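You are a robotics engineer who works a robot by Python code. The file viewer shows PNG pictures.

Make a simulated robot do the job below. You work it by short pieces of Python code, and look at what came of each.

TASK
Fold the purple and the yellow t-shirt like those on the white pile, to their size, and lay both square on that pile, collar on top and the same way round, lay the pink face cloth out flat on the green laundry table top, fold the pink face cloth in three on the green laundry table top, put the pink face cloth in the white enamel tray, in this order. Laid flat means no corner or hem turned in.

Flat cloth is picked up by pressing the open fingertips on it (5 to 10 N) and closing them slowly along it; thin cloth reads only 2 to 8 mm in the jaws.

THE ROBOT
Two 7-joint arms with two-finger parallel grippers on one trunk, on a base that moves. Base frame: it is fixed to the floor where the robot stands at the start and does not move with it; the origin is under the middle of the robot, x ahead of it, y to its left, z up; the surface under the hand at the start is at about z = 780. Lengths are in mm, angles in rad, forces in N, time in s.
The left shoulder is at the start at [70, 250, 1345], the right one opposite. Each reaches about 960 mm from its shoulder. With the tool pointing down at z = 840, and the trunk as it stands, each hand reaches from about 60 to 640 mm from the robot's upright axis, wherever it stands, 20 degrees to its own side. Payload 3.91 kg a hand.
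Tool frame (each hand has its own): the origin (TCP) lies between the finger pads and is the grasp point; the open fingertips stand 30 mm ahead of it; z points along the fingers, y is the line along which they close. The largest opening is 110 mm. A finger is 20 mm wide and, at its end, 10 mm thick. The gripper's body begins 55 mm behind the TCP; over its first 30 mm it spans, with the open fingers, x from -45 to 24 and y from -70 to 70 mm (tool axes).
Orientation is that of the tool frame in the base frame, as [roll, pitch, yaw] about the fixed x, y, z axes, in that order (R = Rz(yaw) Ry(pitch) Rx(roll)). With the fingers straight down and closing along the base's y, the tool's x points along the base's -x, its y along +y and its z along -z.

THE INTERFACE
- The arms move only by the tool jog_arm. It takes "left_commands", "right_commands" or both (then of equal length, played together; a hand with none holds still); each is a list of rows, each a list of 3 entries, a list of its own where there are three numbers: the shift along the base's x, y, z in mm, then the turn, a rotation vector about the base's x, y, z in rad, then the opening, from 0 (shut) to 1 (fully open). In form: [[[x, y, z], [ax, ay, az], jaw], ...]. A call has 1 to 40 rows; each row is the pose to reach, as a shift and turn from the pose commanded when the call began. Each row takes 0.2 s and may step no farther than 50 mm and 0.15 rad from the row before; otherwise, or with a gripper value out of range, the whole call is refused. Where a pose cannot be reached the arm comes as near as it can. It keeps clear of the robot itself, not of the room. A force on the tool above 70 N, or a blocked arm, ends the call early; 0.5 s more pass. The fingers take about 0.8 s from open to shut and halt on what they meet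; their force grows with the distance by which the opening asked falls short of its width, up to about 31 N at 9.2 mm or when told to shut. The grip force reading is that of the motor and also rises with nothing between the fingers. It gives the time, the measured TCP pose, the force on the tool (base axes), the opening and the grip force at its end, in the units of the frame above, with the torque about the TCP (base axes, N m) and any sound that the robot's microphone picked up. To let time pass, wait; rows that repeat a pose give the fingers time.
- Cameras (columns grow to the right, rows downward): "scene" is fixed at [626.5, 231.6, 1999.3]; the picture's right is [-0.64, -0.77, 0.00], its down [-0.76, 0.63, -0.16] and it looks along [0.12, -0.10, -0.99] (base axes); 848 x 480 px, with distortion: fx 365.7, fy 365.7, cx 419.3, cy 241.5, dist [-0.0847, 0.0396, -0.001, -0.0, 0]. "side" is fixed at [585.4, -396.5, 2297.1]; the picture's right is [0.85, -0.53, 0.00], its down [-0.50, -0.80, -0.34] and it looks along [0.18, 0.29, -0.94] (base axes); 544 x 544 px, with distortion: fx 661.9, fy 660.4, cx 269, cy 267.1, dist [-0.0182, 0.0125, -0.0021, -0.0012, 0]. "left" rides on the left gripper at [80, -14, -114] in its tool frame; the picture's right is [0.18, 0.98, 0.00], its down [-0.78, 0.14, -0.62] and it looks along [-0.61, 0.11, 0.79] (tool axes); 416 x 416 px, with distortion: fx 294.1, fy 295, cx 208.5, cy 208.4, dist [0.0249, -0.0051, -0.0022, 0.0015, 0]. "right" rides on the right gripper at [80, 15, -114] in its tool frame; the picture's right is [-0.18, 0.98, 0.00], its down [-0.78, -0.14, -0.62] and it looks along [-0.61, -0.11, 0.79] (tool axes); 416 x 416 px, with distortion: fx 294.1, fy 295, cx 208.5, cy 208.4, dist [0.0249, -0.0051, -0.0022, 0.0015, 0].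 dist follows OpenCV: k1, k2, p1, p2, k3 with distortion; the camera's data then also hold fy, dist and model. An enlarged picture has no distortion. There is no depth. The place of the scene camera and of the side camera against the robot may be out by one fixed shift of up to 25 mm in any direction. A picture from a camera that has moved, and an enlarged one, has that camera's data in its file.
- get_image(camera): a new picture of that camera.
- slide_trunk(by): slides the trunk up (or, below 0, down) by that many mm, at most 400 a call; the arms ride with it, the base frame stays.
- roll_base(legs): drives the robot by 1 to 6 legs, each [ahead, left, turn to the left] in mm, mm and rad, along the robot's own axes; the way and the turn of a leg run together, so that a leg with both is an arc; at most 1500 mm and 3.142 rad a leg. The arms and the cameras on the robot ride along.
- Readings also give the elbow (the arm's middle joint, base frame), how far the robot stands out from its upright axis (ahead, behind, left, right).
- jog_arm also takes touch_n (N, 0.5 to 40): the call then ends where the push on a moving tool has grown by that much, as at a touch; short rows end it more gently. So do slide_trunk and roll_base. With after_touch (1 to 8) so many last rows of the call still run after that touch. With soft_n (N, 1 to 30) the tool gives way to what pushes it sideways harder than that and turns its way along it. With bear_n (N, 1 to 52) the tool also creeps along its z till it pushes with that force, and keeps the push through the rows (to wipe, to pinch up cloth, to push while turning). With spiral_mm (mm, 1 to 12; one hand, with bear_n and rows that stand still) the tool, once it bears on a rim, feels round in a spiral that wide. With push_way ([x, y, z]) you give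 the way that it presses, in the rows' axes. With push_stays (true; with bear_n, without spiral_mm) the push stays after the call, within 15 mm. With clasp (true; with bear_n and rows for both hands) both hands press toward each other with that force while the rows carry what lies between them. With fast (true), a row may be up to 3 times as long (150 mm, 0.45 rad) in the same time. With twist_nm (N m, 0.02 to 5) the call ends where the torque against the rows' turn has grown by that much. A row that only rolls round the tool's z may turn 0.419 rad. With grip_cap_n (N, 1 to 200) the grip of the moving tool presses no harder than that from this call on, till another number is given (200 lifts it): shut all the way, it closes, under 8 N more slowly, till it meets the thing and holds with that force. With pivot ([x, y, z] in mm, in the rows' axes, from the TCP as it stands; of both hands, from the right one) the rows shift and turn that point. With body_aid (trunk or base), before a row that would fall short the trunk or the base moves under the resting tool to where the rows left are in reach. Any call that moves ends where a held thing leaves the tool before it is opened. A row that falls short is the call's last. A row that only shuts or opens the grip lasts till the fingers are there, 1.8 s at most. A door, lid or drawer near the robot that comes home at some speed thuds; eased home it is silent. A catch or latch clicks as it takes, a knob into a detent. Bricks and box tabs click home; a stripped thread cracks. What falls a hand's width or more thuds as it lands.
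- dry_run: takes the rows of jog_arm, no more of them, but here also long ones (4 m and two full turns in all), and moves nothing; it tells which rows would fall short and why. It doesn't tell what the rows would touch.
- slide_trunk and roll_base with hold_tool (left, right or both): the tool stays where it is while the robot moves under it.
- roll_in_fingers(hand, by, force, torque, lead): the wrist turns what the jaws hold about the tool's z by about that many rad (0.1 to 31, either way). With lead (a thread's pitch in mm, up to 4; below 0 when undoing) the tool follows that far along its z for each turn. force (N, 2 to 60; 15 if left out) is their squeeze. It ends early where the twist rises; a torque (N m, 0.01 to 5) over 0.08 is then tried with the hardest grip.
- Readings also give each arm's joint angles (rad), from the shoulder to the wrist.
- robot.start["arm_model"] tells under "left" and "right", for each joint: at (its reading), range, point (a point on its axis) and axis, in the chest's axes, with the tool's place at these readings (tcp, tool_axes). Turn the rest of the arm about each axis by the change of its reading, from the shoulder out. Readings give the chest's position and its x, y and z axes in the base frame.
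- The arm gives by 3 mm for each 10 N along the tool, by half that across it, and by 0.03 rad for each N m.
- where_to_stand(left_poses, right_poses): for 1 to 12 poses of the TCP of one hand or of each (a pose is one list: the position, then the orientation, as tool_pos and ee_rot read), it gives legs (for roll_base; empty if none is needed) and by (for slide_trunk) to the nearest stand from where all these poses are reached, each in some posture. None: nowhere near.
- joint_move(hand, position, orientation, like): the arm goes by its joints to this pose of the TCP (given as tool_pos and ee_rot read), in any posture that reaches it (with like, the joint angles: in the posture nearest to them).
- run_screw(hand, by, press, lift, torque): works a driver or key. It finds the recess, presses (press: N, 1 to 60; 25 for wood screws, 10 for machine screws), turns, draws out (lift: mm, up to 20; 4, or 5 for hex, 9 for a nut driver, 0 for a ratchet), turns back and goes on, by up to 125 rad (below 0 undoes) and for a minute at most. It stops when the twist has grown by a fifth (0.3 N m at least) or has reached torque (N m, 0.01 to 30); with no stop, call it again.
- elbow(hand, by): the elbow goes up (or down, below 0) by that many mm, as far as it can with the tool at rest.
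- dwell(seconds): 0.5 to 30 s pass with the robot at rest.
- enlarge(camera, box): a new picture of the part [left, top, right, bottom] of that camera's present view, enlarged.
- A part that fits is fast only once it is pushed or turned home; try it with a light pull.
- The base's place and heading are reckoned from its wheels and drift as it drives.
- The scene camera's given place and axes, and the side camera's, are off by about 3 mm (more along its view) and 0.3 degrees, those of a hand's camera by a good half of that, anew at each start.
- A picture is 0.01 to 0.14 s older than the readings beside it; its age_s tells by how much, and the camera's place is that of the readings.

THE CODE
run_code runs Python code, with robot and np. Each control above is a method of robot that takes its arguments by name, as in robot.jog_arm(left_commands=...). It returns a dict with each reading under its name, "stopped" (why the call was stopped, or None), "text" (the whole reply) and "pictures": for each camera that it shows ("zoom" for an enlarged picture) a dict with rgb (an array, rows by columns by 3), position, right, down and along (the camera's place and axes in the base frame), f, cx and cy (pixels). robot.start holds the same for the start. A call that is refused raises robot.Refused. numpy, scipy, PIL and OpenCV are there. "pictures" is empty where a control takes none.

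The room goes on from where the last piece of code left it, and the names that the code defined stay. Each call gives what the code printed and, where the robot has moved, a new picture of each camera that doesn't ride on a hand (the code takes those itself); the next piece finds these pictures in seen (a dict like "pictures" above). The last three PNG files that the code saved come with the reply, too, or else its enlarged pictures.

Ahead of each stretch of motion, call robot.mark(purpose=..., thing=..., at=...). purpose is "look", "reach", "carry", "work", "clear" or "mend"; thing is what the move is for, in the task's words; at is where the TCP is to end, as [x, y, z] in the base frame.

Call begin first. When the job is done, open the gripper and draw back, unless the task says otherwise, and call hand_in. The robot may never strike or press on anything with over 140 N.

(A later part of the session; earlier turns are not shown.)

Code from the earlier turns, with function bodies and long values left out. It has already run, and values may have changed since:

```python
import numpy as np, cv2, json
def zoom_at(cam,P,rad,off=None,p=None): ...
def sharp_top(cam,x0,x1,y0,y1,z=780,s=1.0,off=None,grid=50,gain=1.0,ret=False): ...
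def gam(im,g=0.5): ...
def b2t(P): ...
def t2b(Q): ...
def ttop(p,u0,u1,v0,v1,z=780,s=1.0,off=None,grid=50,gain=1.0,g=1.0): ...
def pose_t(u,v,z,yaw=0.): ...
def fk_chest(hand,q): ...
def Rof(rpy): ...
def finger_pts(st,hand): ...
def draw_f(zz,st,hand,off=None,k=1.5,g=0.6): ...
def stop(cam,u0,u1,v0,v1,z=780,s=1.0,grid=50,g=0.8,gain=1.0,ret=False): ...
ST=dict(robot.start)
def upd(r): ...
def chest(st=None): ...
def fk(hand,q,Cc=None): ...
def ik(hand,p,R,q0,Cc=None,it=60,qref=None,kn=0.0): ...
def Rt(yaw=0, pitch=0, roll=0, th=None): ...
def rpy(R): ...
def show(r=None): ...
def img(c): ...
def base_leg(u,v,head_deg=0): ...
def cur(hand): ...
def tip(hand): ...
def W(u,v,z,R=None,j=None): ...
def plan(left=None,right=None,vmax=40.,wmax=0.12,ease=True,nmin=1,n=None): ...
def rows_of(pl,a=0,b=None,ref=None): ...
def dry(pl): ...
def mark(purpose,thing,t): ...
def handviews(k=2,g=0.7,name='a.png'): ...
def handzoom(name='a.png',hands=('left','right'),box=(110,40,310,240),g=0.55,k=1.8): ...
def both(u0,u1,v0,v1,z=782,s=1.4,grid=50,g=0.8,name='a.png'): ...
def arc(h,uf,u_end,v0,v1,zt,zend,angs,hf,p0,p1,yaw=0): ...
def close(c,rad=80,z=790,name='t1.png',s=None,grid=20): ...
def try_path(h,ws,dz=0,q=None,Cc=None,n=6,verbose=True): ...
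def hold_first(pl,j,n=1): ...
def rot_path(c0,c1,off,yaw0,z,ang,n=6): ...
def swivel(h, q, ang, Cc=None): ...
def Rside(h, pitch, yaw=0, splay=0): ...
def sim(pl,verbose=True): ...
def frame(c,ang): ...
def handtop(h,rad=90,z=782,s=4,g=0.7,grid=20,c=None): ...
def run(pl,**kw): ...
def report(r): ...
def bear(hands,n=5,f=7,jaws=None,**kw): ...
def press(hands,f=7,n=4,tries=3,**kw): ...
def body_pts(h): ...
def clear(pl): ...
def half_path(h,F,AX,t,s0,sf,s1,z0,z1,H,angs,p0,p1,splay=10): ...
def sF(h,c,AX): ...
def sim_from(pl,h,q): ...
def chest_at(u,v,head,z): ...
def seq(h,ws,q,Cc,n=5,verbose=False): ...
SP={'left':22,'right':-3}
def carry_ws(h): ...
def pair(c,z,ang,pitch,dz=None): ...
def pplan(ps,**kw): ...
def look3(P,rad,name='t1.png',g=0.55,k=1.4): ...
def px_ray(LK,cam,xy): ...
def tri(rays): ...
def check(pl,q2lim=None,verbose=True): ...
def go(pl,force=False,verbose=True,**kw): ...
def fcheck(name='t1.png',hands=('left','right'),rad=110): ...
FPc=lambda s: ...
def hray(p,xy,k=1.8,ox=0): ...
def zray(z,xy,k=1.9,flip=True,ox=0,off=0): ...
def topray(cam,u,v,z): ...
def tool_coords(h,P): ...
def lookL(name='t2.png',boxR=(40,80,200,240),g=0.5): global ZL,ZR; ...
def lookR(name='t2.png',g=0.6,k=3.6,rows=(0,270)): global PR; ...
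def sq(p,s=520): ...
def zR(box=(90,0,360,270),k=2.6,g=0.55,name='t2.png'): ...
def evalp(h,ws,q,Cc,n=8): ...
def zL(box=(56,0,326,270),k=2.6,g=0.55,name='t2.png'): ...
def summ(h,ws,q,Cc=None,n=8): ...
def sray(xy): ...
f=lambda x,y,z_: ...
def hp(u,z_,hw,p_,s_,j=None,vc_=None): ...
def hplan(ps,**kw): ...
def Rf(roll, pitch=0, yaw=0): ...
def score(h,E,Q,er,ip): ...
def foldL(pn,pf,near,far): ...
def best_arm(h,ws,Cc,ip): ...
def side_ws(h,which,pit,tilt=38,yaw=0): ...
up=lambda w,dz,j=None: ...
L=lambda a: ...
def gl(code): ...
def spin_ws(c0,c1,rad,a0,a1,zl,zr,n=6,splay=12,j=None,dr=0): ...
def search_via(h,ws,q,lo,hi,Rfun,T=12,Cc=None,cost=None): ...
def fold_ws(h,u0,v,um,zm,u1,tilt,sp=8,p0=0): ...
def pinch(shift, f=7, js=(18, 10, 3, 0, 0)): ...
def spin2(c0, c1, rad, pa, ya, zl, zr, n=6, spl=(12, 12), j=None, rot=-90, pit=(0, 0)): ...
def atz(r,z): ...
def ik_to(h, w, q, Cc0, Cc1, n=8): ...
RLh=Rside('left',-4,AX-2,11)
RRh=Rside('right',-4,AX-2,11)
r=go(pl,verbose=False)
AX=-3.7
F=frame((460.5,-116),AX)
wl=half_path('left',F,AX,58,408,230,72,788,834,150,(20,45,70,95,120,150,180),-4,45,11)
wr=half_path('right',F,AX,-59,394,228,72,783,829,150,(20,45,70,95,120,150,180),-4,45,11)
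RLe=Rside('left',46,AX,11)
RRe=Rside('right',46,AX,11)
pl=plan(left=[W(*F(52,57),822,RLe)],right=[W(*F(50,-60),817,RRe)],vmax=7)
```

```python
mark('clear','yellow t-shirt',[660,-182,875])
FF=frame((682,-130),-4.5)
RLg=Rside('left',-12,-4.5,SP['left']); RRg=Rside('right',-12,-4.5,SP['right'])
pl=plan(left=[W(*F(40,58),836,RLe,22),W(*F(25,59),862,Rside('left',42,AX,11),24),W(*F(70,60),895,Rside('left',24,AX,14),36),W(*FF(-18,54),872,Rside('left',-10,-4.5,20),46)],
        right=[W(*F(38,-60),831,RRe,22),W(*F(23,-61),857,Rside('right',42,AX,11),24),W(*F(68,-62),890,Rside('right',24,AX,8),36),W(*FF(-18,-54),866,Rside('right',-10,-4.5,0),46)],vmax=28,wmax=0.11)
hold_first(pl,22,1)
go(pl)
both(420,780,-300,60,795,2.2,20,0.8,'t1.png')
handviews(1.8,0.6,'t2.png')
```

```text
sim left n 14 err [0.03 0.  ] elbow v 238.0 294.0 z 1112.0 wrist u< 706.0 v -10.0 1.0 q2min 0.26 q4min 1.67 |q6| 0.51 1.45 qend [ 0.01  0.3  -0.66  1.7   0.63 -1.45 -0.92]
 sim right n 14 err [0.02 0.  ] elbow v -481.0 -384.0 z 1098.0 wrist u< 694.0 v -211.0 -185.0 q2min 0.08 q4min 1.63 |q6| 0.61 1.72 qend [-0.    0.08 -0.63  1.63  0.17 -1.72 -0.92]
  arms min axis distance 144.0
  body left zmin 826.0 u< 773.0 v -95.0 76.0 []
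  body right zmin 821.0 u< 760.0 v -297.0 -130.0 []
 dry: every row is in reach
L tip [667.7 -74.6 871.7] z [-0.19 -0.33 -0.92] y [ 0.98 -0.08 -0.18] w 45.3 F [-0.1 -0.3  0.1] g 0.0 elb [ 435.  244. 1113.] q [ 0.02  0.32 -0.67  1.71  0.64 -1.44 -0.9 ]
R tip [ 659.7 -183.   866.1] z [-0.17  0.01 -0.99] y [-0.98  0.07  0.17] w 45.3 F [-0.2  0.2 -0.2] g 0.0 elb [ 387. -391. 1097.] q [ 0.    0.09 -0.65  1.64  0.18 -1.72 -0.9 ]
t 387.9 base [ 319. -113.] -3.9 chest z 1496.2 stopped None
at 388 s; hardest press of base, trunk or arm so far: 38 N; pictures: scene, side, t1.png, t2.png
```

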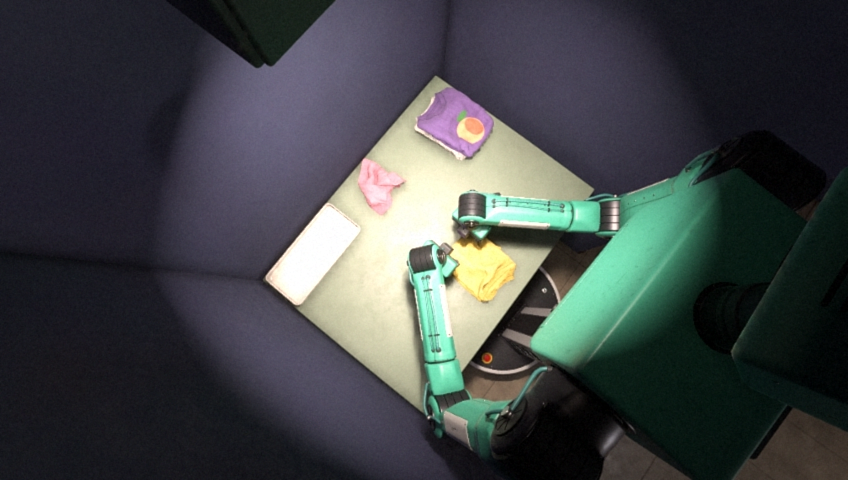

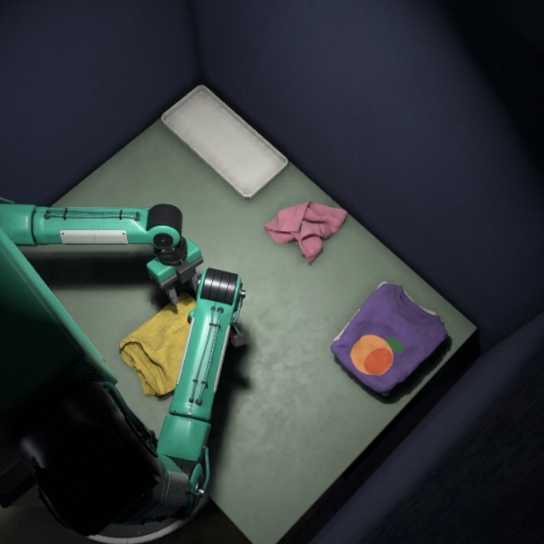

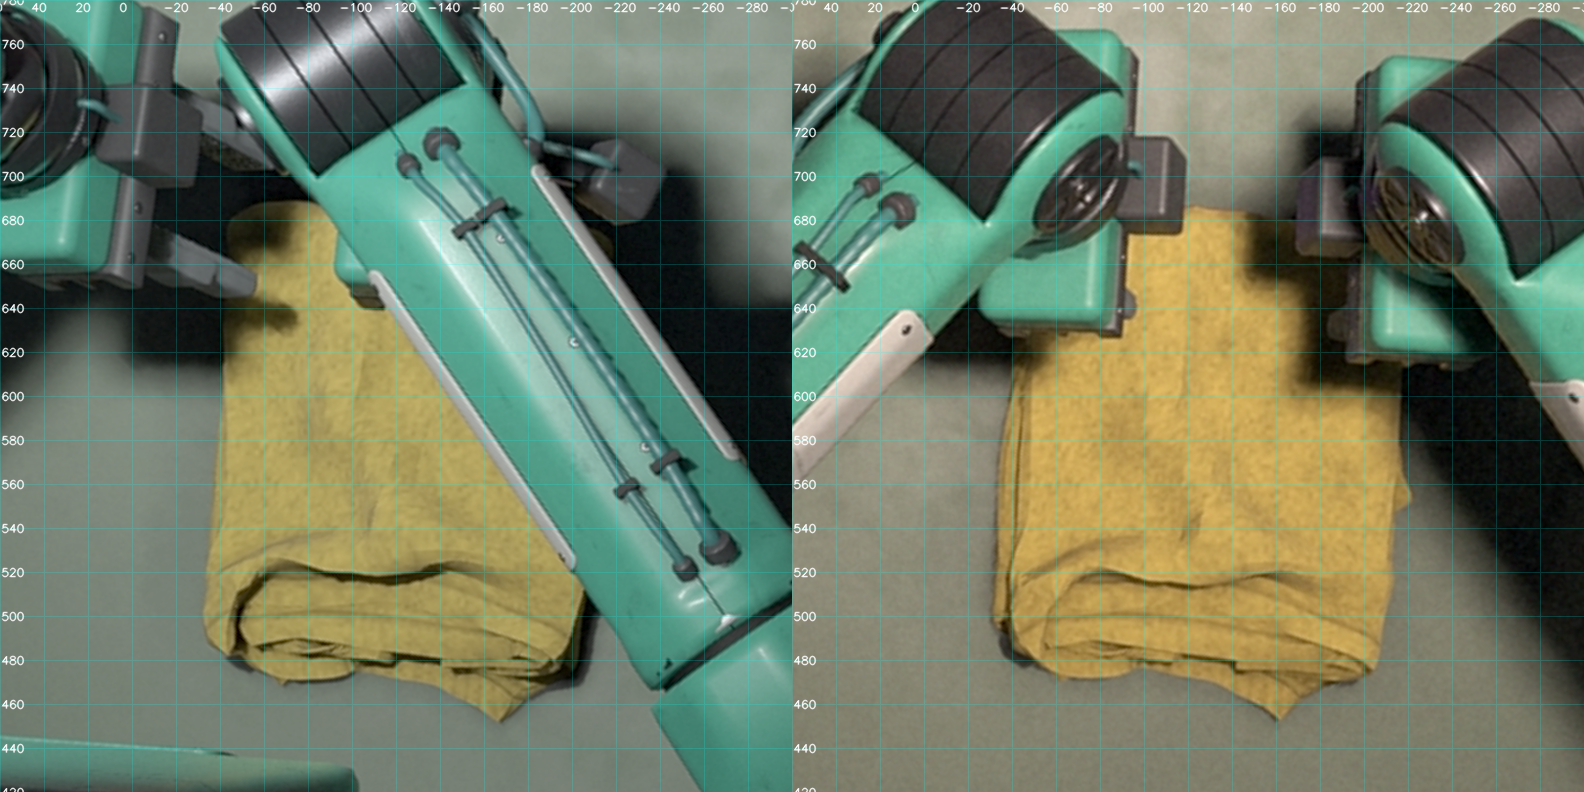

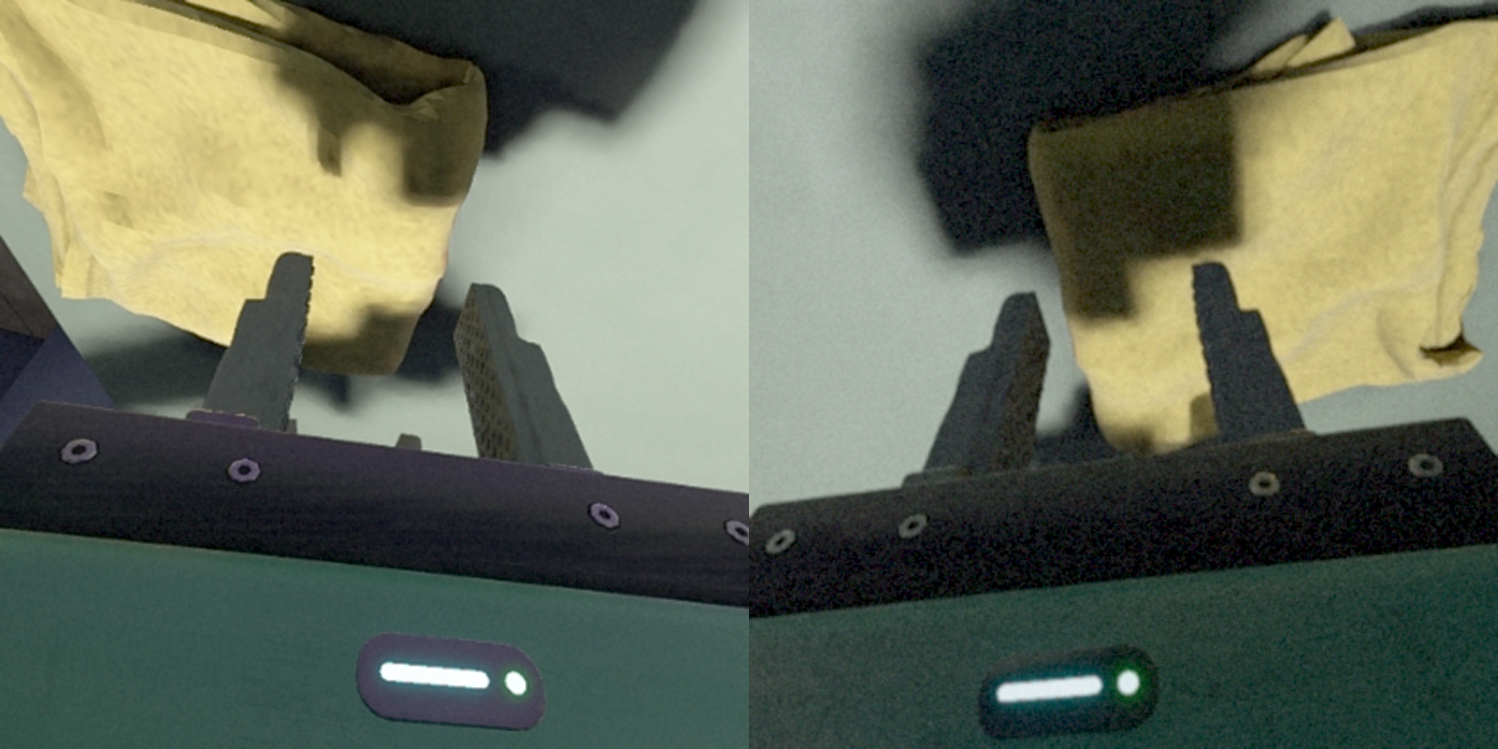

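```python
print(ST['text'][-600:])
both(790,1110,-620,-330,845,2.6,20,0.7,'t1.png')
both(790,1110,-620,-330,805,2.6,20,0.7,'t2.png')
```

```text
right_width: 45.3
right_finger_force: 0.0
right_joint angles: [0.002, 0.094, -0.654, 1.644, 0.18, -1.719, -0.895]
right_elbow: [459.9, -302.1, 1097.0]
left joints allow a turn about the tool's z of: [3.142, -2.094]
right joints allow a turn about the tool's z of: [1.047, -3.142]
trunk travel left (down, up): [-932.0, 8.0]
robot x, y, heading: [335.7, -44.2, 0.142]
stands out: [440.0, 290.0, 440.0, 340.0]
chest position: [337.3, -41.0, 1496.2]
chest axes: [[0.9896, 0.144, -0.0018], [-0.144, 0.9896, -0.0003], [0.0017, 0.0006, 1.0]]
hardest press of base, trunk or arm so far: 38 N
stops so far: 1
at 388 s; hardest press of base, trunk or arm so far: 38 N; pictures: t1.png, t2.png
```

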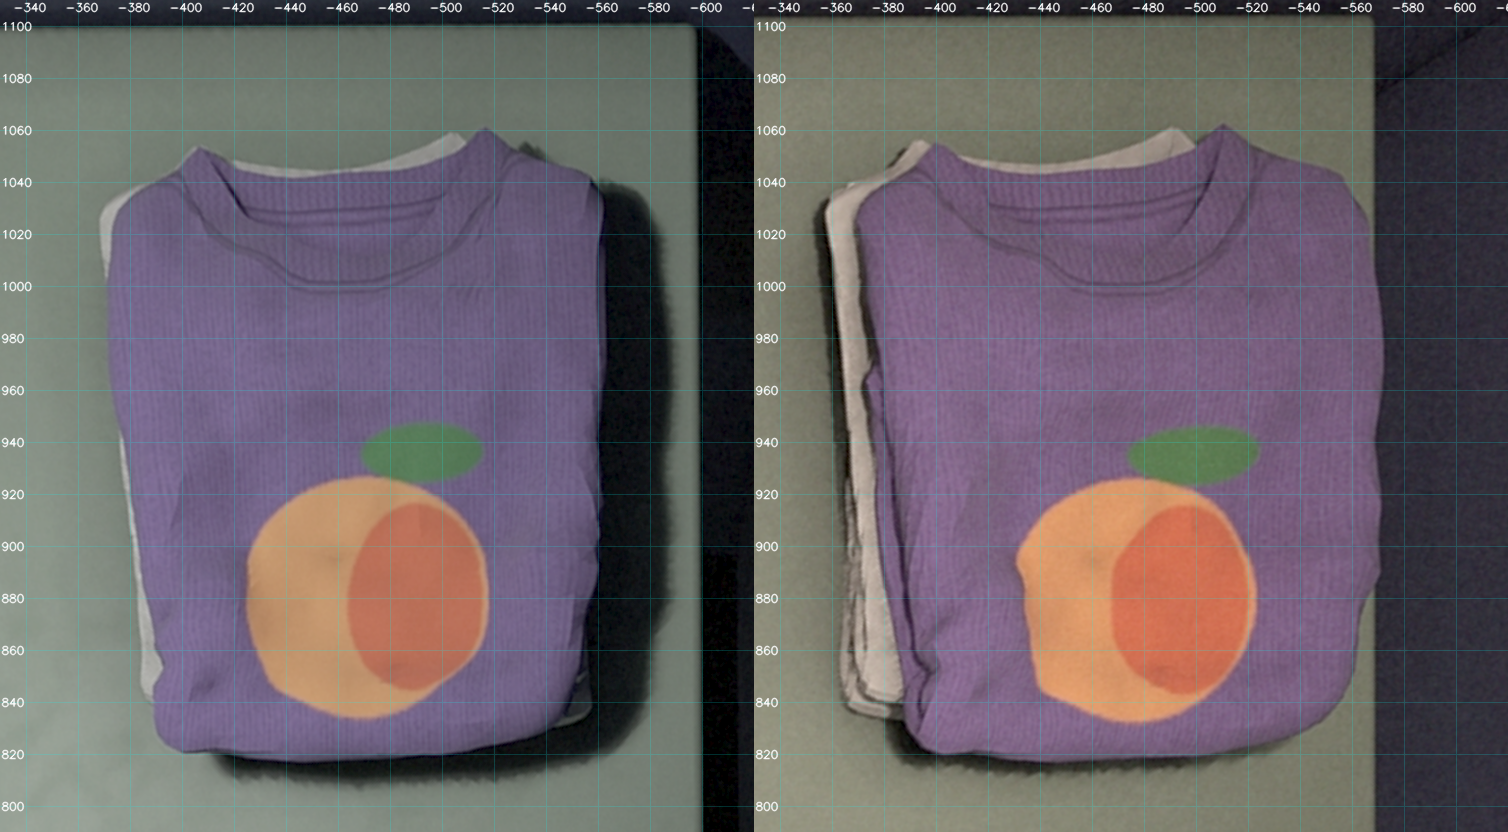

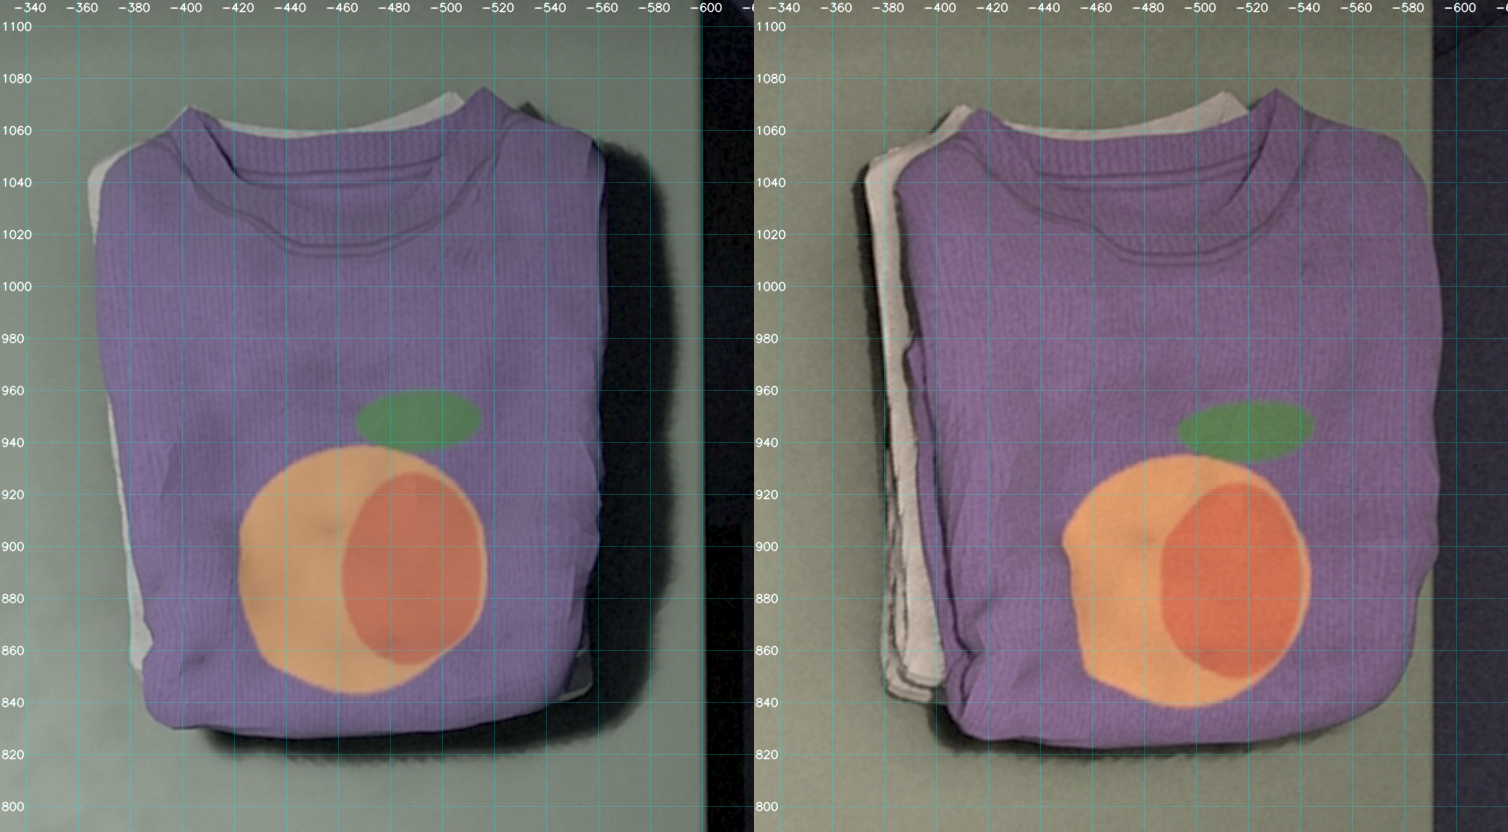

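```python
mark('reach','yellow t-shirt',[659,-184,790])
pl=plan(left=[W(670,-77,835,RLg,46),W(670,-77,801,RLg,46)],right=[W(660,-183,829,RRg,46),W(660,-183,794,RRg,46)],vmax=18)
r=go(pl)
if r is not None:
    press(['left','right'],7); show()
handzoom('t1.png',box=(90,20,330,260))
```

```text
sim left n 6 err [0. 0.] elbow v 226.0 243.0 z 1108.0 wrist u< 714.0 v -1.0 2.0 q2min 0.27 q4min 1.47 |q6| 1.29 1.43 qend [ 0.04  0.27 -0.67  1.47  0.68 -1.29 -1.03]
 sim right n 6 err [0. 0.] elbow v -389.0 -375.0 z 1097.0 wrist u< 703.0 v -183.0 -175.0 q2min 0.05 q4min 1.38 |q6| 1.58 1.71 qend [ 0.05  0.05 -0.67  1.38  0.16 -1.58 -0.91]
  arms min axis distance 141.0
  body left zmin 855.0 u< 783.0 v -95.0 72.0 []
  body right zmin 860.0 u< 770.0 v -279.0 -118.0 []
 dry: every row is in reach
L tip [670.6 -77.5 801.3] z [-0.22 -0.35 -0.91] y [ 0.97 -0.08 -0.21] w 45.3 F [ 0.1 -0.2  0.4] g 0.0 elb [ 440.  222. 1107.] q [ 0.04  0.26 -0.67  1.47  0.67 -1.3  -1.03]
R tip [ 660.3 -182.5  793.8] z [-0.21 -0.04 -0.98] y [-0.97  0.08  0.21] w 45.3 F [-0.3  0.3 -0.1] g 0.0 elb [ 407. -376. 1097.] q [ 0.05  0.05 -0.68  1.38  0.16 -1.58 -0.9 ]
t 389.6 base [ 319. -113.] -3.9 chest z 1496.0 stopped None
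L tip [670.2 -77.6 792.6] z [-0.22 -0.35 -0.91] y [ 0.98 -0.08 -0.2 ] w 45.1 F [-0.2 -0.4  5.6] g 0.1 elb [ 442.  220. 1107.] q [ 0.04  0.25 -0.67  1.44  0.67 -1.28 -1.04]
R tip [ 659.6 -183.4  784.6] z [-0.21 -0.04 -0.98] y [-0.97  0.08  0.21] w 44.6 F [-3.5 -1.   7.9] g 0.0 elb [ 409. -375. 1098.] q [ 0.05  0.05 -0.68  1.35  0.16 -1.56 -0.91]
t 392.1 base [ 319. -113.] -3.9 chest z 1496.2 stopped None
at 392 s; hardest press of base, trunk or arm so far: 38 N; pictures: scene, side, t1.png
```

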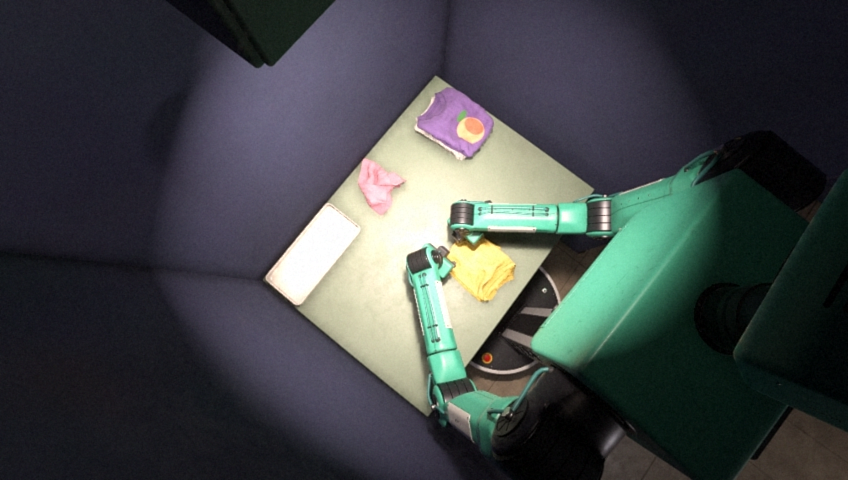

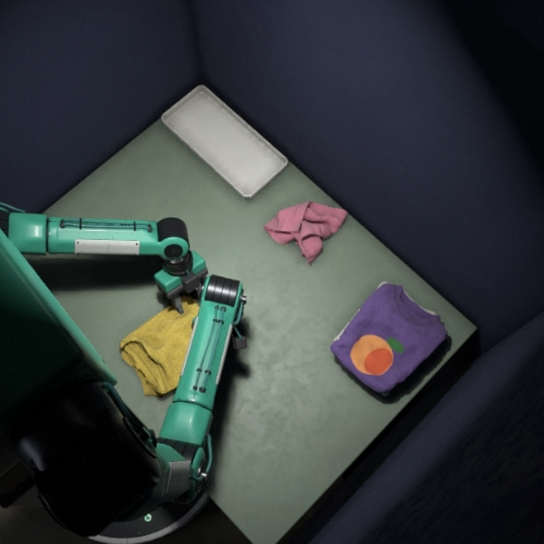

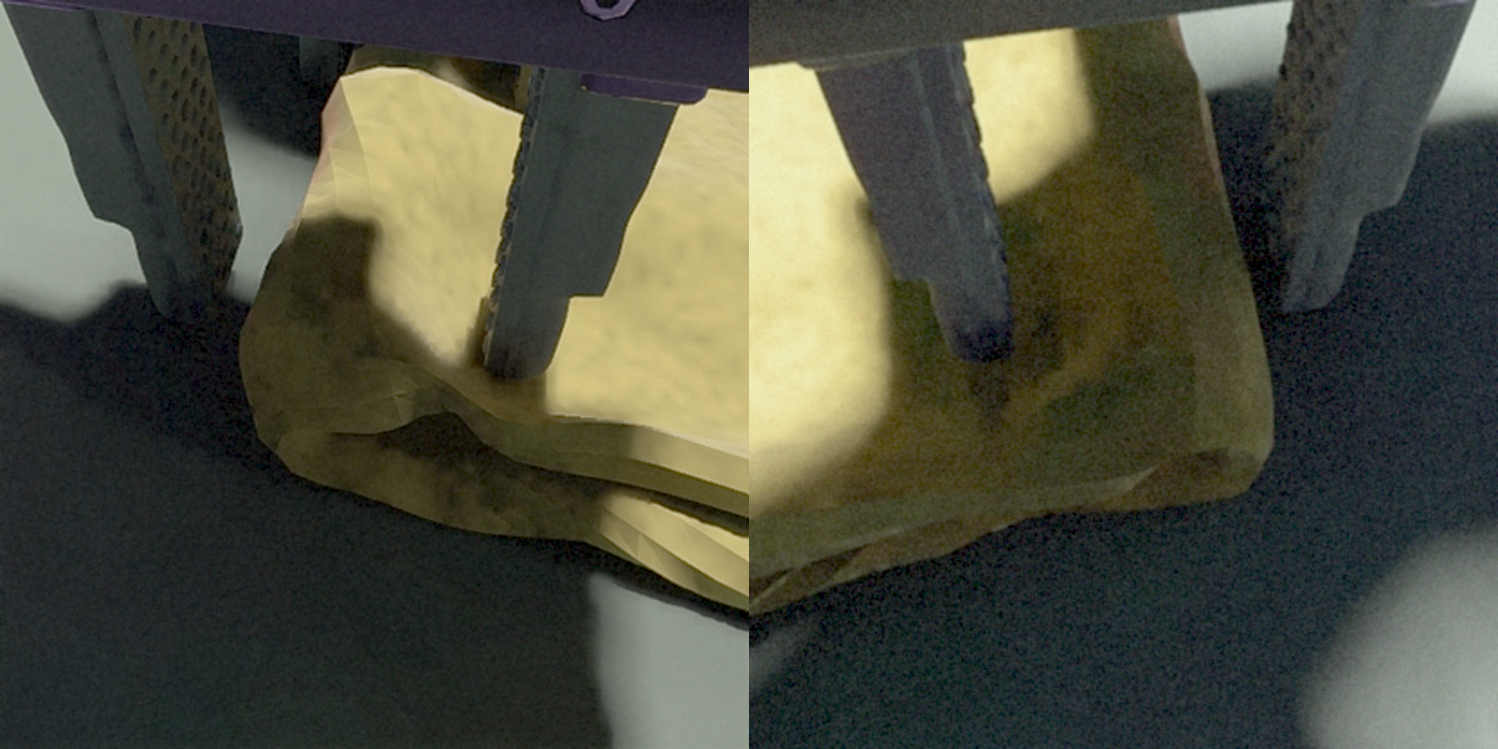

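```python
pinch({'left':(-4,0.3),'right':(-4,0.3)},js=(34,22,10,0,0)); show()
handzoom('t1.png',box=(90,20,330,260))
tl,tr=tip('left'),tip('right'); cm=(tl[:2]+tr[:2])/2; print(cm,np.linalg.norm(tl[:2]-tr[:2]),np.degrees(np.arctan2(-(tl-tr)[0],(tl-tr)[1])))
TT={'left':53,'right':-53}
lift=[pair(cm+[-12,1],835,-5,-2),pair(cm+[-50,3],920,-5,15),pair(cm+[-85,3],1010,-5,30),pair(cm+[-80,0],1095,-5,42)]
pl=pplan(lift,vmax=26,wmax=0.09); check(pl); dry(pl)
```

```text
L tip [666.9 -77.9 793.2] z [-0.22 -0.36 -0.9 ] y [ 0.97 -0.08 -0.21] w 7.6 F [ 0.  -0.7  7.9] g 27.7 elb [ 439.  221. 1107.] q [ 0.03  0.26 -0.67  1.44  0.68 -1.28 -1.05]
R tip [ 656.7 -182.1  784.9] z [-0.22 -0.04 -0.98] y [-0.97  0.08  0.21] w 8.5 F [1.  0.3 7.9] g 27.8 elb [ 407. -375. 1097.] q [ 0.05  0.05 -0.68  1.35  0.16 -1.56 -0.9 ]
t 393.8 base [ 319. -113.] -3.9 chest z 1496.0 stopped None
[ 661.8381359  -129.98944907] 104.7247396666381 -5.592478523702154
 sim left n 16 err [11.23  0.02] elbow v 227.0 311.0 z 1108.0 wrist u< 706.0 v 3.0 18.0 q2min 0.27 q4min 1.48 |q6| 1.05 1.27 qend [-0.55  0.45 -0.79  2.49 -0.35 -1.05 -0.86]
 sim right n 16 err [0.01 0.  ] elbow v -454.0 -378.0 z 1097.0 wrist u< 694.0 v -173.0 -157.0 q2min 0.06 q4min 1.4 |q6| 1.56 1.62 qend [-0.33  0.29 -1.14  2.38 -0.87 -1.62 -0.62]
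  arms min axis distance 139.0
  body left zmin 855.0 u< 773.0 v -94.0 88.0 ['elbow-wall', 'reach']
  body right zmin 860.0 u< 760.0 v -273.0 -98.0 []
 dry: every row is in reach
at 394 s; hardest press of base, trunk or arm so far: 38 N; pictures: scene, side, t1.png
```

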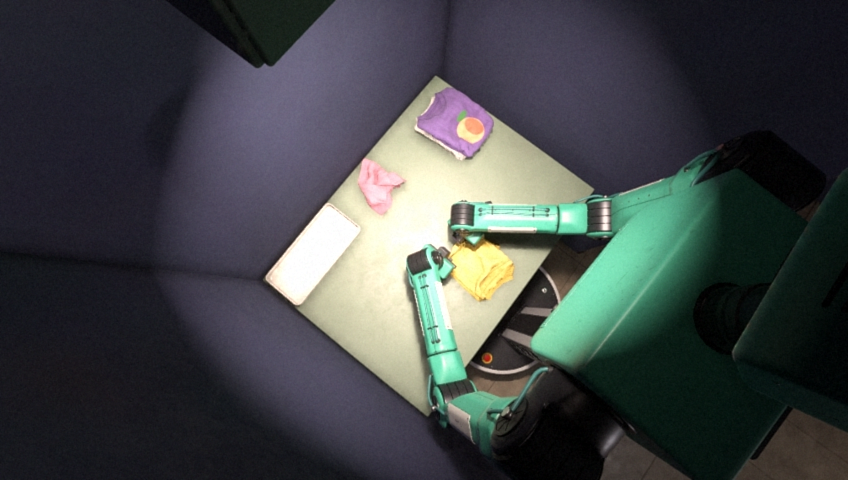

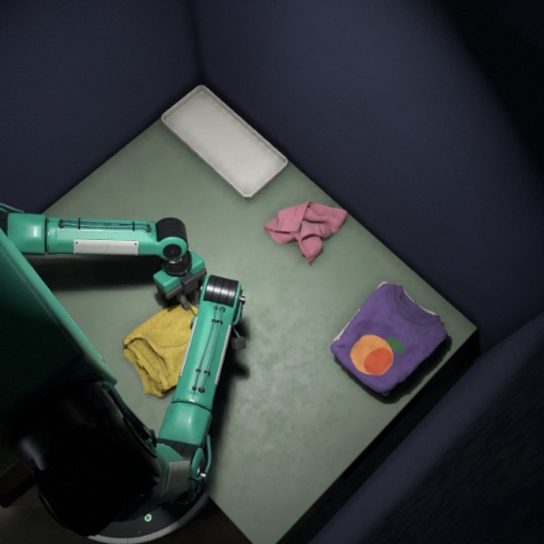

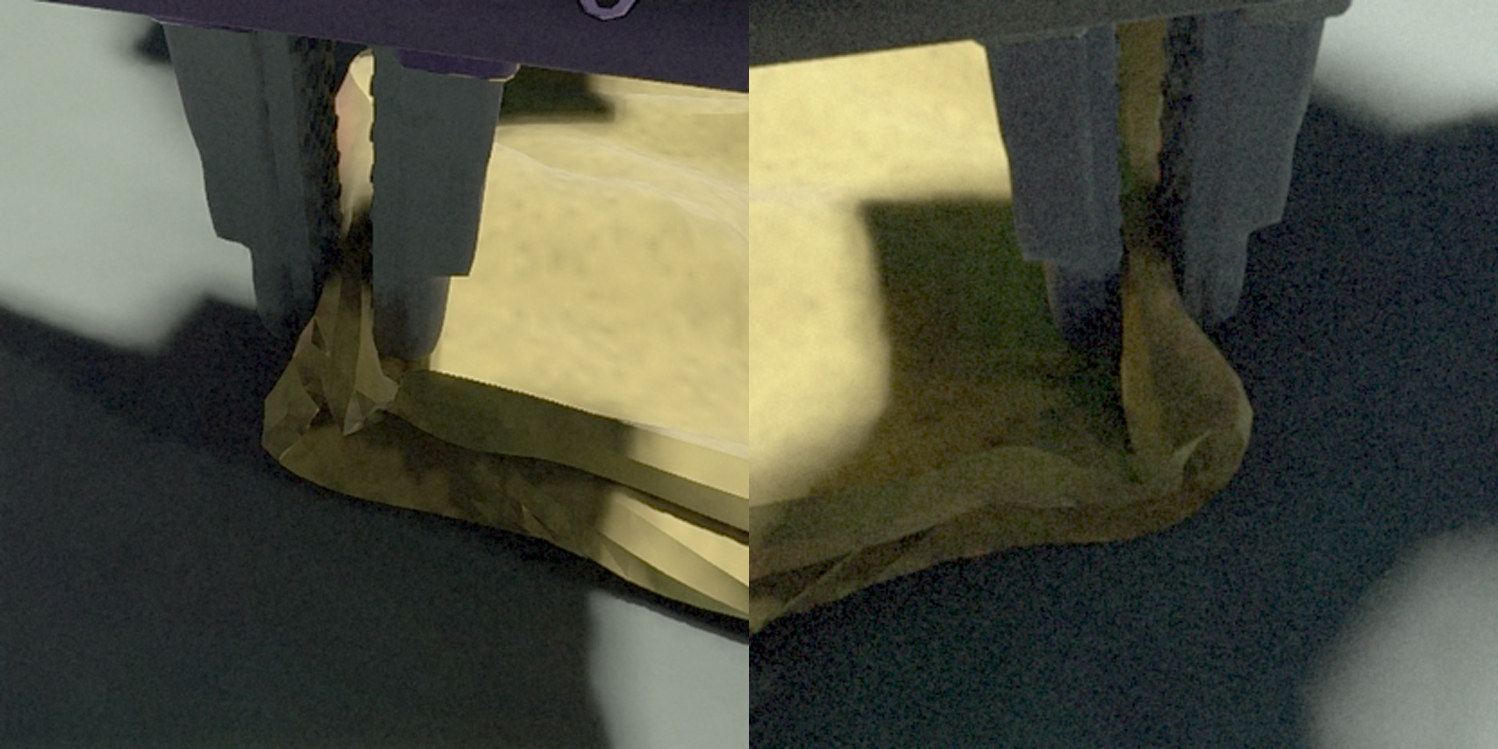

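```python
def swz(h,q,dz,Cc):
    z0=b2t(fk(h,q,Cc)[2][3])[2]; a=0; qq=q
    for i in range(40):
        if abs(b2t(fk(h,qq,Cc)[2][3])[2]-z0)>=abs(dz): break
        qq=swivel(h,qq,2*np.sign(dz),Cc)
    return qq
def laypath(FPc,ang,dz=38,s_far=208):
    FP=frame(FPc,ang)
    P=[(s_far-3,1062,42),(s_far+12,1052,42),(s_far+4,1033,42),(165,1008,42),(105,948,44),(80,945,46),(52,915,48),(28,880,48),(10,836,48)]
    return [pair(FP(s,0),z+dz,ang,p) for s,z,p in P]
def simcarry(lift,base,dR1=0,dL=0,dR2=0,via=None,lay=None):
    C0=chest(); q={h:np.array(ST[h+'_joint angles']) for h in ('left','right')}
    print('lift')
    for h in q: q[h]=summ(h,[p[h] for p in lift],q[h],C0,4)
    if dR1: q['right']=swz('right',q['right'],dR1,C0)
    C1=chest_at(*base,1496)
    e={h:b2t(fk(h,q[h],C1)[2]) for h in q}; tp={h:b2t(fk(h,q[h],C1)[0]+30*fk(h,q[h],C1)[1][:,2]) for h in q}
    print('after drive elbows',e['left'][3].round(),e['right'][3].round(),'tips',tp['left'].round(),tp['right'].round())
    if dL: q['left']=swz('left',q['left'],dL,C1)
    if via:
        for h in q: q[h]=summ(h,[p[h] for p in via],q[h],C1,4)
    if dR2: q['right']=swz('right',q['right'],dR2,C1)
    print('lay')
    for h in q: q[h]=summ(h,[p[h] for p in lay],q[h],C1,3)
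lift=[pair(cm+[-4,-2],835,-5,-2),pair(cm+[-5,-12],920,-5,15),pair(cm+[20,-35],1010,-3,30),pair(cm+[70,-70],1098,0,42)]
lay=laypath((847,-469),2.5)
for dR1,dL,dR2 in ((0,0,0),(-30,0,0),(-50,0,0),(-50,30,0)):
    print('=====',dR1,dL,dR2)
    simcarry(lift,(385,-140,-28),dR1,dL,dR2,[pair((870,-432),1102,-12,42)],lay)
```

```text
===== 0 0 0
lift
l err 0.0 elb v 200.0 271.0 end elb [ 385.  200. 1102.] wr [ 595.  -65. 1254.] |q6| 1.18 1.28 q2 0.2 q4max 2.25 [-0.09  0.2  -0.78  2.25 -0.19 -1.28 -0.84]
r err 0.0 elb v -500.0 -380.0 end elb [ 357. -500. 1120.] wr [ 585. -241. 1257.] |q6| 1.52 1.56 q2 0.07 q4max 2.32 [-0.05  0.38 -0.77  2.32 -0.31 -1.52 -0.8 ]
after drive elbows [ 575.  118. 1102.] [ 263. -508. 1120.] tips [ 749. -340. 1101.] [ 705. -437. 1093.]
l err 0.0 elb v 37.0 98.0 end elb [ 631.   37. 1102.] wr [ 765. -271. 1258.] |q6| 1.29 1.31 q2 0.08 q4max 2.2 [ 0.12  0.08 -0.62  2.01 -0.16 -1.31 -0.79]
r err 0.0 elb v -552.0 -520.0 end elb [ 387. -552. 1135.] wr [ 718. -442. 1261.] |q6| 1.36 1.49 q2 0.33 q4max 2.25 [ 0.3   0.33 -0.7   1.98  0.06 -1.36 -1.03]
lay
l err 0.0 elb v -42.0 12.0 end elb [ 556.   -9. 1100.] wr [ 700. -340. 1015.] |q6| 0.8 1.29 q2 -0.11 q4max 1.89 [ 0.01 -0.11 -0.65  1.31 -0.87 -0.8  -0.15]
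r err 0.0 elb v -566.0 -546.0 end elb [ 343. -546. 1128.] wr [ 696. -517. 1017.] |q6| 0.49 1.27 q2 0.12 q4max 1.79 [ 0.19  0.37 -0.72  1.4   0.2  -0.49 -1.34]
===== -30 0 0
lift
l err 0.0 elb v 200.0 271.0 end elb [ 385.  200. 1102.] wr [ 595.  -65. 1254.] |q6| 1.18 1.28 q2 0.2 q4max 2.25 [-0.09  0.2  -0.78  2.25 -0.19 -1.28 -0.84]
r err 0.0 elb v -500.0 -380.0 end elb [ 357. -500. 1120.] wr [ 585. -241. 1257.] |q6| 1.52 1.56 q2 0.07 q4max 2.32 [-0.05  0.38 -0.77  2.32 -0.31 -1.52 -0.8 ]
after drive elbows [ 575.  118. 1102.] [ 264. -198. 1151.] tips [ 749. -340. 1101.] [ 705. -437. 1093.]
l err 0.0 elb v 37.0 98.0 end elb [ 631.   37. 1102.] wr [ 765. -271. 1258.] |q6| 1.29 1.31 q2 0.08 q4max 2.2 [ 0.12  0.08 -0.62  2.01 -0.16 -1.31 -0.79]
r err 0.0 elb v -293.0 -221.0 end elb [ 411. -293. 1116.] wr [ 718. -442. 1261.] |q6| 1.23 1.3 q2 -0.34 q4max 2.25 [ 0.02 -0.31 -0.16  1.98 -0.21 -1.3  -1.8 ]
lay
l err 0.0 elb v -42.0 12.0 end elb [ 556.   -9. 1100.] wr [ 700. -340. 1015.] |q6| 0.8 1.29 q2 -0.11 q4max 1.89 [ 0.01 -0.11 -0.65  1.31 -0.87 -0.8  -0.15]
r err 0.0 elb v -398.0 -327.0 end elb [ 360. -381. 1097.] wr [ 696. -517. 1017.] |q6| 0.65 1.28 q2 -0.29 q4max 1.79 [ 0.01 -0.05 -0.09  1.39  0.4  -0.65 -2.23]
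===== -50 0 0
lift
l err 0.0 elb v 200.0 271.0 end elb [ 385.  200. 1102.] wr [ 595.  -65. 1254.] |q6| 1.18 1.28 q2 0.2 q4max 2.25 [-0.09  0.2  -0.78  2.25 -0.19 -1.28 -0.84]
r err 0.0 elb v -500.0 -380.0 end elb [ 357. -500. 1120.] wr [ 585. -241. 1257.] |q6| 1.52 1.56 q2 0.07 q4max 2.32 [-0.05  0.38 -0.77  2.32 -0.31 -1.52 -0.8 ]
after drive elbows [ 575.  118. 1102.] [ 269. -184. 1159.] tips [ 749. -340. 1101.] [ 705. -437. 1093.]
l err 0.0 elb v 37.0 98.0 end elb [ 631.   37. 1102.] wr [ 765. -271. 1258.] |q6| 1.29 1.31 q2 0.08 q4max 2.2 [ 0.12  0.08 -0.62  2.01 -0.16 -1.31 -0.79]
r err 0.0 elb v -281.0 -207.0 end elb [ 415. -281. 1121.] wr [ 718. -442. 1261.] |q6| 1.21 1.29 q2 -0.38 q4max 2.25 [ 0.01 -0.34 -0.13  1.98 -0.22 -1.29 -1.84]
lay
l err 0.0 elb v -42.0 12.0 end elb [ 556.   -9. 1100.] wr [ 700. -340. 1015.] |q6| 0.8 1.29 q2 -0.11 q4max 1.89 [ 0.01 -0.11 -0.65  1.31 -0.87 -0.8  -0.15]
r err 0.0 elb v -390.0 -316.0 end elb [ 364. -372. 1098.] wr [ 696. -517. 1017.] |q6| 0.66 1.28 q2 -0.33 q4max 1.79 [ 0.01 -0.08 -0.06  1.39  0.4  -0.66 -2.27]
===== -50 30 0
lift
l err 0.0 elb v 200.0 271.0 end elb [ 385.  200. 1102.] wr [ 595.  -65. 1254.] |q6| 1.18 1.28 q2 0.2 q4max 2.25 [-0.09  0.2  -0.78  2.25 -0.19 -1.28 -0.84]
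r err 0.0 elb v -500.0 -380.0 end elb [ 357. -500. 1120.] wr [ 585. -241. 1257.] |q6| 1.52 1.56 q2 0.07 q4max 2.32 [-0.05  0.38 -0.77  2.32 -0.31 -1.52 -0.8 ]
after drive elbows [ 575.  118. 1102.] [ 269. -184. 1159.] tips [ 749. -340. 1101.] [ 705. -437. 1093.]
l err 0.0 elb v 81.0 125.0 end elb [ 750.   81. 1142.] wr [ 765. -271. 1258.] |q6| 1.34 1.35 q2 0.33 q4max 2.2 [ 0.37  0.33 -0.92  2.01 -0.04 -1.34 -0.41]
r err 0.0 elb v -281.0 -207.0 end elb [ 415. -281. 1121.] wr [ 718. -442. 1261.] |q6| 1.21 1.29 q2 -0.38 q4max 2.25 [ 0.01 -0.34 -0.13  1.98 -0.22 -1.29 -1.84]
lay
l err 0.0 elb v 12.0 61.0 end elb [ 655.   16. 1108.] wr [ 700. -340. 1015.] |q6| 1.0 1.32 q2 0.07 q4max 1.89 [ 0.22  0.07 -1.03  1.31 -0.68 -1.    0.12]
r err 0.0 elb v -390.0 -316.0 end elb [ 364. -372. 1098.] wr [ 696. -517. 1017.] |q6| 0.66 1.28 q2 -0.33 q4max 1.79 [ 0.01 -0.08 -0.06  1.39  0.4  -0.66 -2.27]
at 394 s; hardest press of base, trunk or arm so far: 38 N; pictures: none, as the robot has not moved
```

```python
def simcarry(lift,base,aR=0,aL=0,via=None,lay=None):
    C0=chest(); q={h:np.array(ST[h+'_joint angles']) for h in ('left','right')}
    for h in q: q[h]=evalp(h,[p[h] for p in lift],q[h],C0,4)[1][-1]
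    C1=chest_at(*base,1496)
    for h,a in (('right',aR),('left',aL)):
        if a:
            z0=b2t(fk(h,q[h],C1)[2][3])[2]; q[h]=swivel(h,q[h],a,C1); print('  ',h,'dz',(b2t(fk(h,q[h],C1)[2][3])[2]-z0).round())
    e={h:b2t(fk(h,q[h],C1)[2]) for h in q}; tp={h:b2t(fk(h,q[h],C1)[0]+30*fk(h,q[h],C1)[1][:,2]) for h in q}
    print('after drive elbows',e['left'][3].round(),e['right'][3].round(),'tips',tp['left'].round(),tp['right'].round())
    for h in q: q[h]=summ(h,[p[h] for p in via+lay],q[h],C1,3)
via=[pair((870,-432),1102,-10,42)]
for base,aR,aL in (((385,-140,-28),-8,0),((385,-140,-28),-8,12),((385,-120,-32),-4,10),((385,-150,-32),-8,8),((385,-140,-36),0,0)):
    print('=====',base,aR,aL)
    simcarry(lift,base,aR,aL,via,lay)
```

```text
===== (385, -140, -28) -8 0
   right dz -9.0
after drive elbows [ 575.  118. 1102.] [ 250. -463. 1111.] tips [ 749. -340. 1101.] [ 705. -437. 1093.]
l err 0.0 elb v -43.0 90.0 end elb [ 555.  -10. 1101.] wr [ 700. -340. 1015.] |q6| 0.79 1.32 q2 -0.12 q4max 2.18 [ 0.01 -0.12 -0.65  1.31 -0.87 -0.79 -0.15]
r err 0.0 elb v -540.0 -484.0 end elb [ 340. -526. 1120.] wr [ 696. -517. 1017.] |q6| 0.51 1.45 q2 0.07 q4max 2.22 [ 0.15  0.32 -0.63  1.39  0.25 -0.51 -1.48]
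===== (385, -140, -28) -8 12
   right dz -9.0
   left dz 11.0
after drive elbows [ 643.  133. 1112.] [ 250. -463. 1111.] tips [ 749. -340. 1101.] [ 705. -437. 1093.]
l err 0.0 elb v -12.0 109.0 end elb [ 604.    8. 1100.] wr [ 700. -340. 1015.] |q6| 0.9 1.35 q2 -0.01 q4max 2.18 [ 0.11 -0.01 -0.83  1.31 -0.78 -0.9  -0.01]
r err 0.0 elb v -540.0 -484.0 end elb [ 340. -526. 1120.] wr [ 696. -517. 1017.] |q6| 0.51 1.45 q2 0.07 q4max 2.22 [ 0.15  0.32 -0.63  1.39  0.25 -0.51 -1.48]
===== (385, -120, -32) -4 10
   right dz -5.0
   left dz 8.0
after drive elbows [ 650.  133. 1110.] [ 232. -456. 1115.] tips [ 734. -345. 1101.] [ 684. -439. 1093.]
l err 0.0 elb v -12.0 110.0 end elb [ 610.    9. 1100.] wr [ 700. -340. 1015.] |q6| 0.92 1.36 q2 -0.03 q4max 2.18 [ 0.1  -0.03 -0.77  1.3  -0.8  -0.92 -0.  ]
r err 0.0 elb v -531.0 -479.0 end elb [ 342. -517. 1127.] wr [ 696. -517. 1017.] |q6| 0.48 1.46 q2 0.04 q4max 2.21 [ 0.24  0.32 -0.72  1.32  0.33 -0.48 -1.52]
===== (385, -150, -32) -8 8
   right dz -9.0
   left dz 6.0
after drive elbows [ 638.  102. 1107.] [ 228. -463. 1111.] tips [ 734. -375. 1101.] [ 684. -469. 1093.]
l err 0.0 elb v -19.0 88.0 end elb [ 594.    6. 1097.] wr [ 700. -340. 1015.] |q6| 0.89 1.35 q2 0.01 q4max 2.2 [ 0.03  0.01 -0.72  1.38 -0.81 -0.89 -0.05]
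r err 0.0 elb v -534.0 -481.0 end elb [ 339. -522. 1117.] wr [ 696. -517. 1017.] |q6| 0.51 1.45 q2 -0.02 q4max 2.21 [ 0.19  0.27 -0.69  1.35  0.25 -0.51 -1.5 ]
===== (385, -140, -36) 0 0
after drive elbows [ 609.   89. 1102.] [ 213. -488. 1120.] tips [ 717. -389. 1101.] [ 661. -479. 1093.]
l err 0.0 elb v -37.0 76.0 end elb [ 569.   -3. 1097.] wr [ 700. -340. 1015.] |q6| 0.83 1.34 q2 -0.06 q4max 2.22 [-0.04 -0.06 -0.56  1.4  -0.88 -0.83 -0.12]
r err 0.0 elb v -543.0 -505.0 end elb [ 342. -528. 1127.] wr [ 696. -517. 1017.] |q6| 0.49 1.47 q2 -0.04 q4max 2.2 [ 0.29  0.27 -0.83  1.29  0.28 -0.49 -1.45]
at 394 s; hardest press of base, trunk or arm so far: 38 N; pictures: none, as the robot has not moved
```

```python
mark('carry','yellow t-shirt',[857,-520,875])
pl=pplan(lift,vmax=26,wmax=0.09)
go(pl)
handviews(1.8,0.6,'t1.png')
LK=look3([730,-200,980],190,'t2.png')
```

```text
sim left n 17 err [0. 0.] elbow v 201.0 272.0 z 1102.0 wrist u< 707.0 v -64.0 3.0 q2min 0.2 q4min 1.48 |q6| 1.18 1.28 qend [-0.1   0.2  -0.78  2.26 -0.19 -1.28 -0.85]
 sim right n 17 err [0.01 0.  ] elbow v -500.0 -377.0 z 1097.0 wrist u< 695.0 v -240.0 -173.0 q2min 0.06 q4min 1.39 |q6| 1.53 1.56 qend [-0.05  0.38 -0.78  2.33 -0.32 -1.53 -0.8 ]
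  arms min axis distance 139.0
  body left zmin 855.0 u< 774.0 v -157.0 72.0 []
  body right zmin 859.0 u< 761.0 v -342.0 -117.0 []
 dry: every row is in reach
L tip [ 731.1 -146.1 1098.3] z [ 0.62 -0.37 -0.69] y [0.74 0.   0.67] w 6.7 F [-0.3 -0.3  0. ] g 24.7 elb [ 378.  200. 1102.] q [-0.12  0.19 -0.78  2.26 -0.21 -1.27 -0.84]
R tip [ 730.9 -253.6 1091. ] z [ 0.67 -0.05 -0.74] y [-0.74 -0.   -0.67] w 7.4 F [0.5 0.8 0.2] g 23.1 elb [ 354. -501. 1121.] q [-0.06  0.38 -0.78  2.33 -0.33 -1.51 -0.8 ]
t 398.4 base [ 319. -113.] -3.9 chest z 1496.2 stopped None
at 399 s; hardest press of base, trunk or arm so far: 38 N; pictures: scene, side, t1.png, t2.png
```

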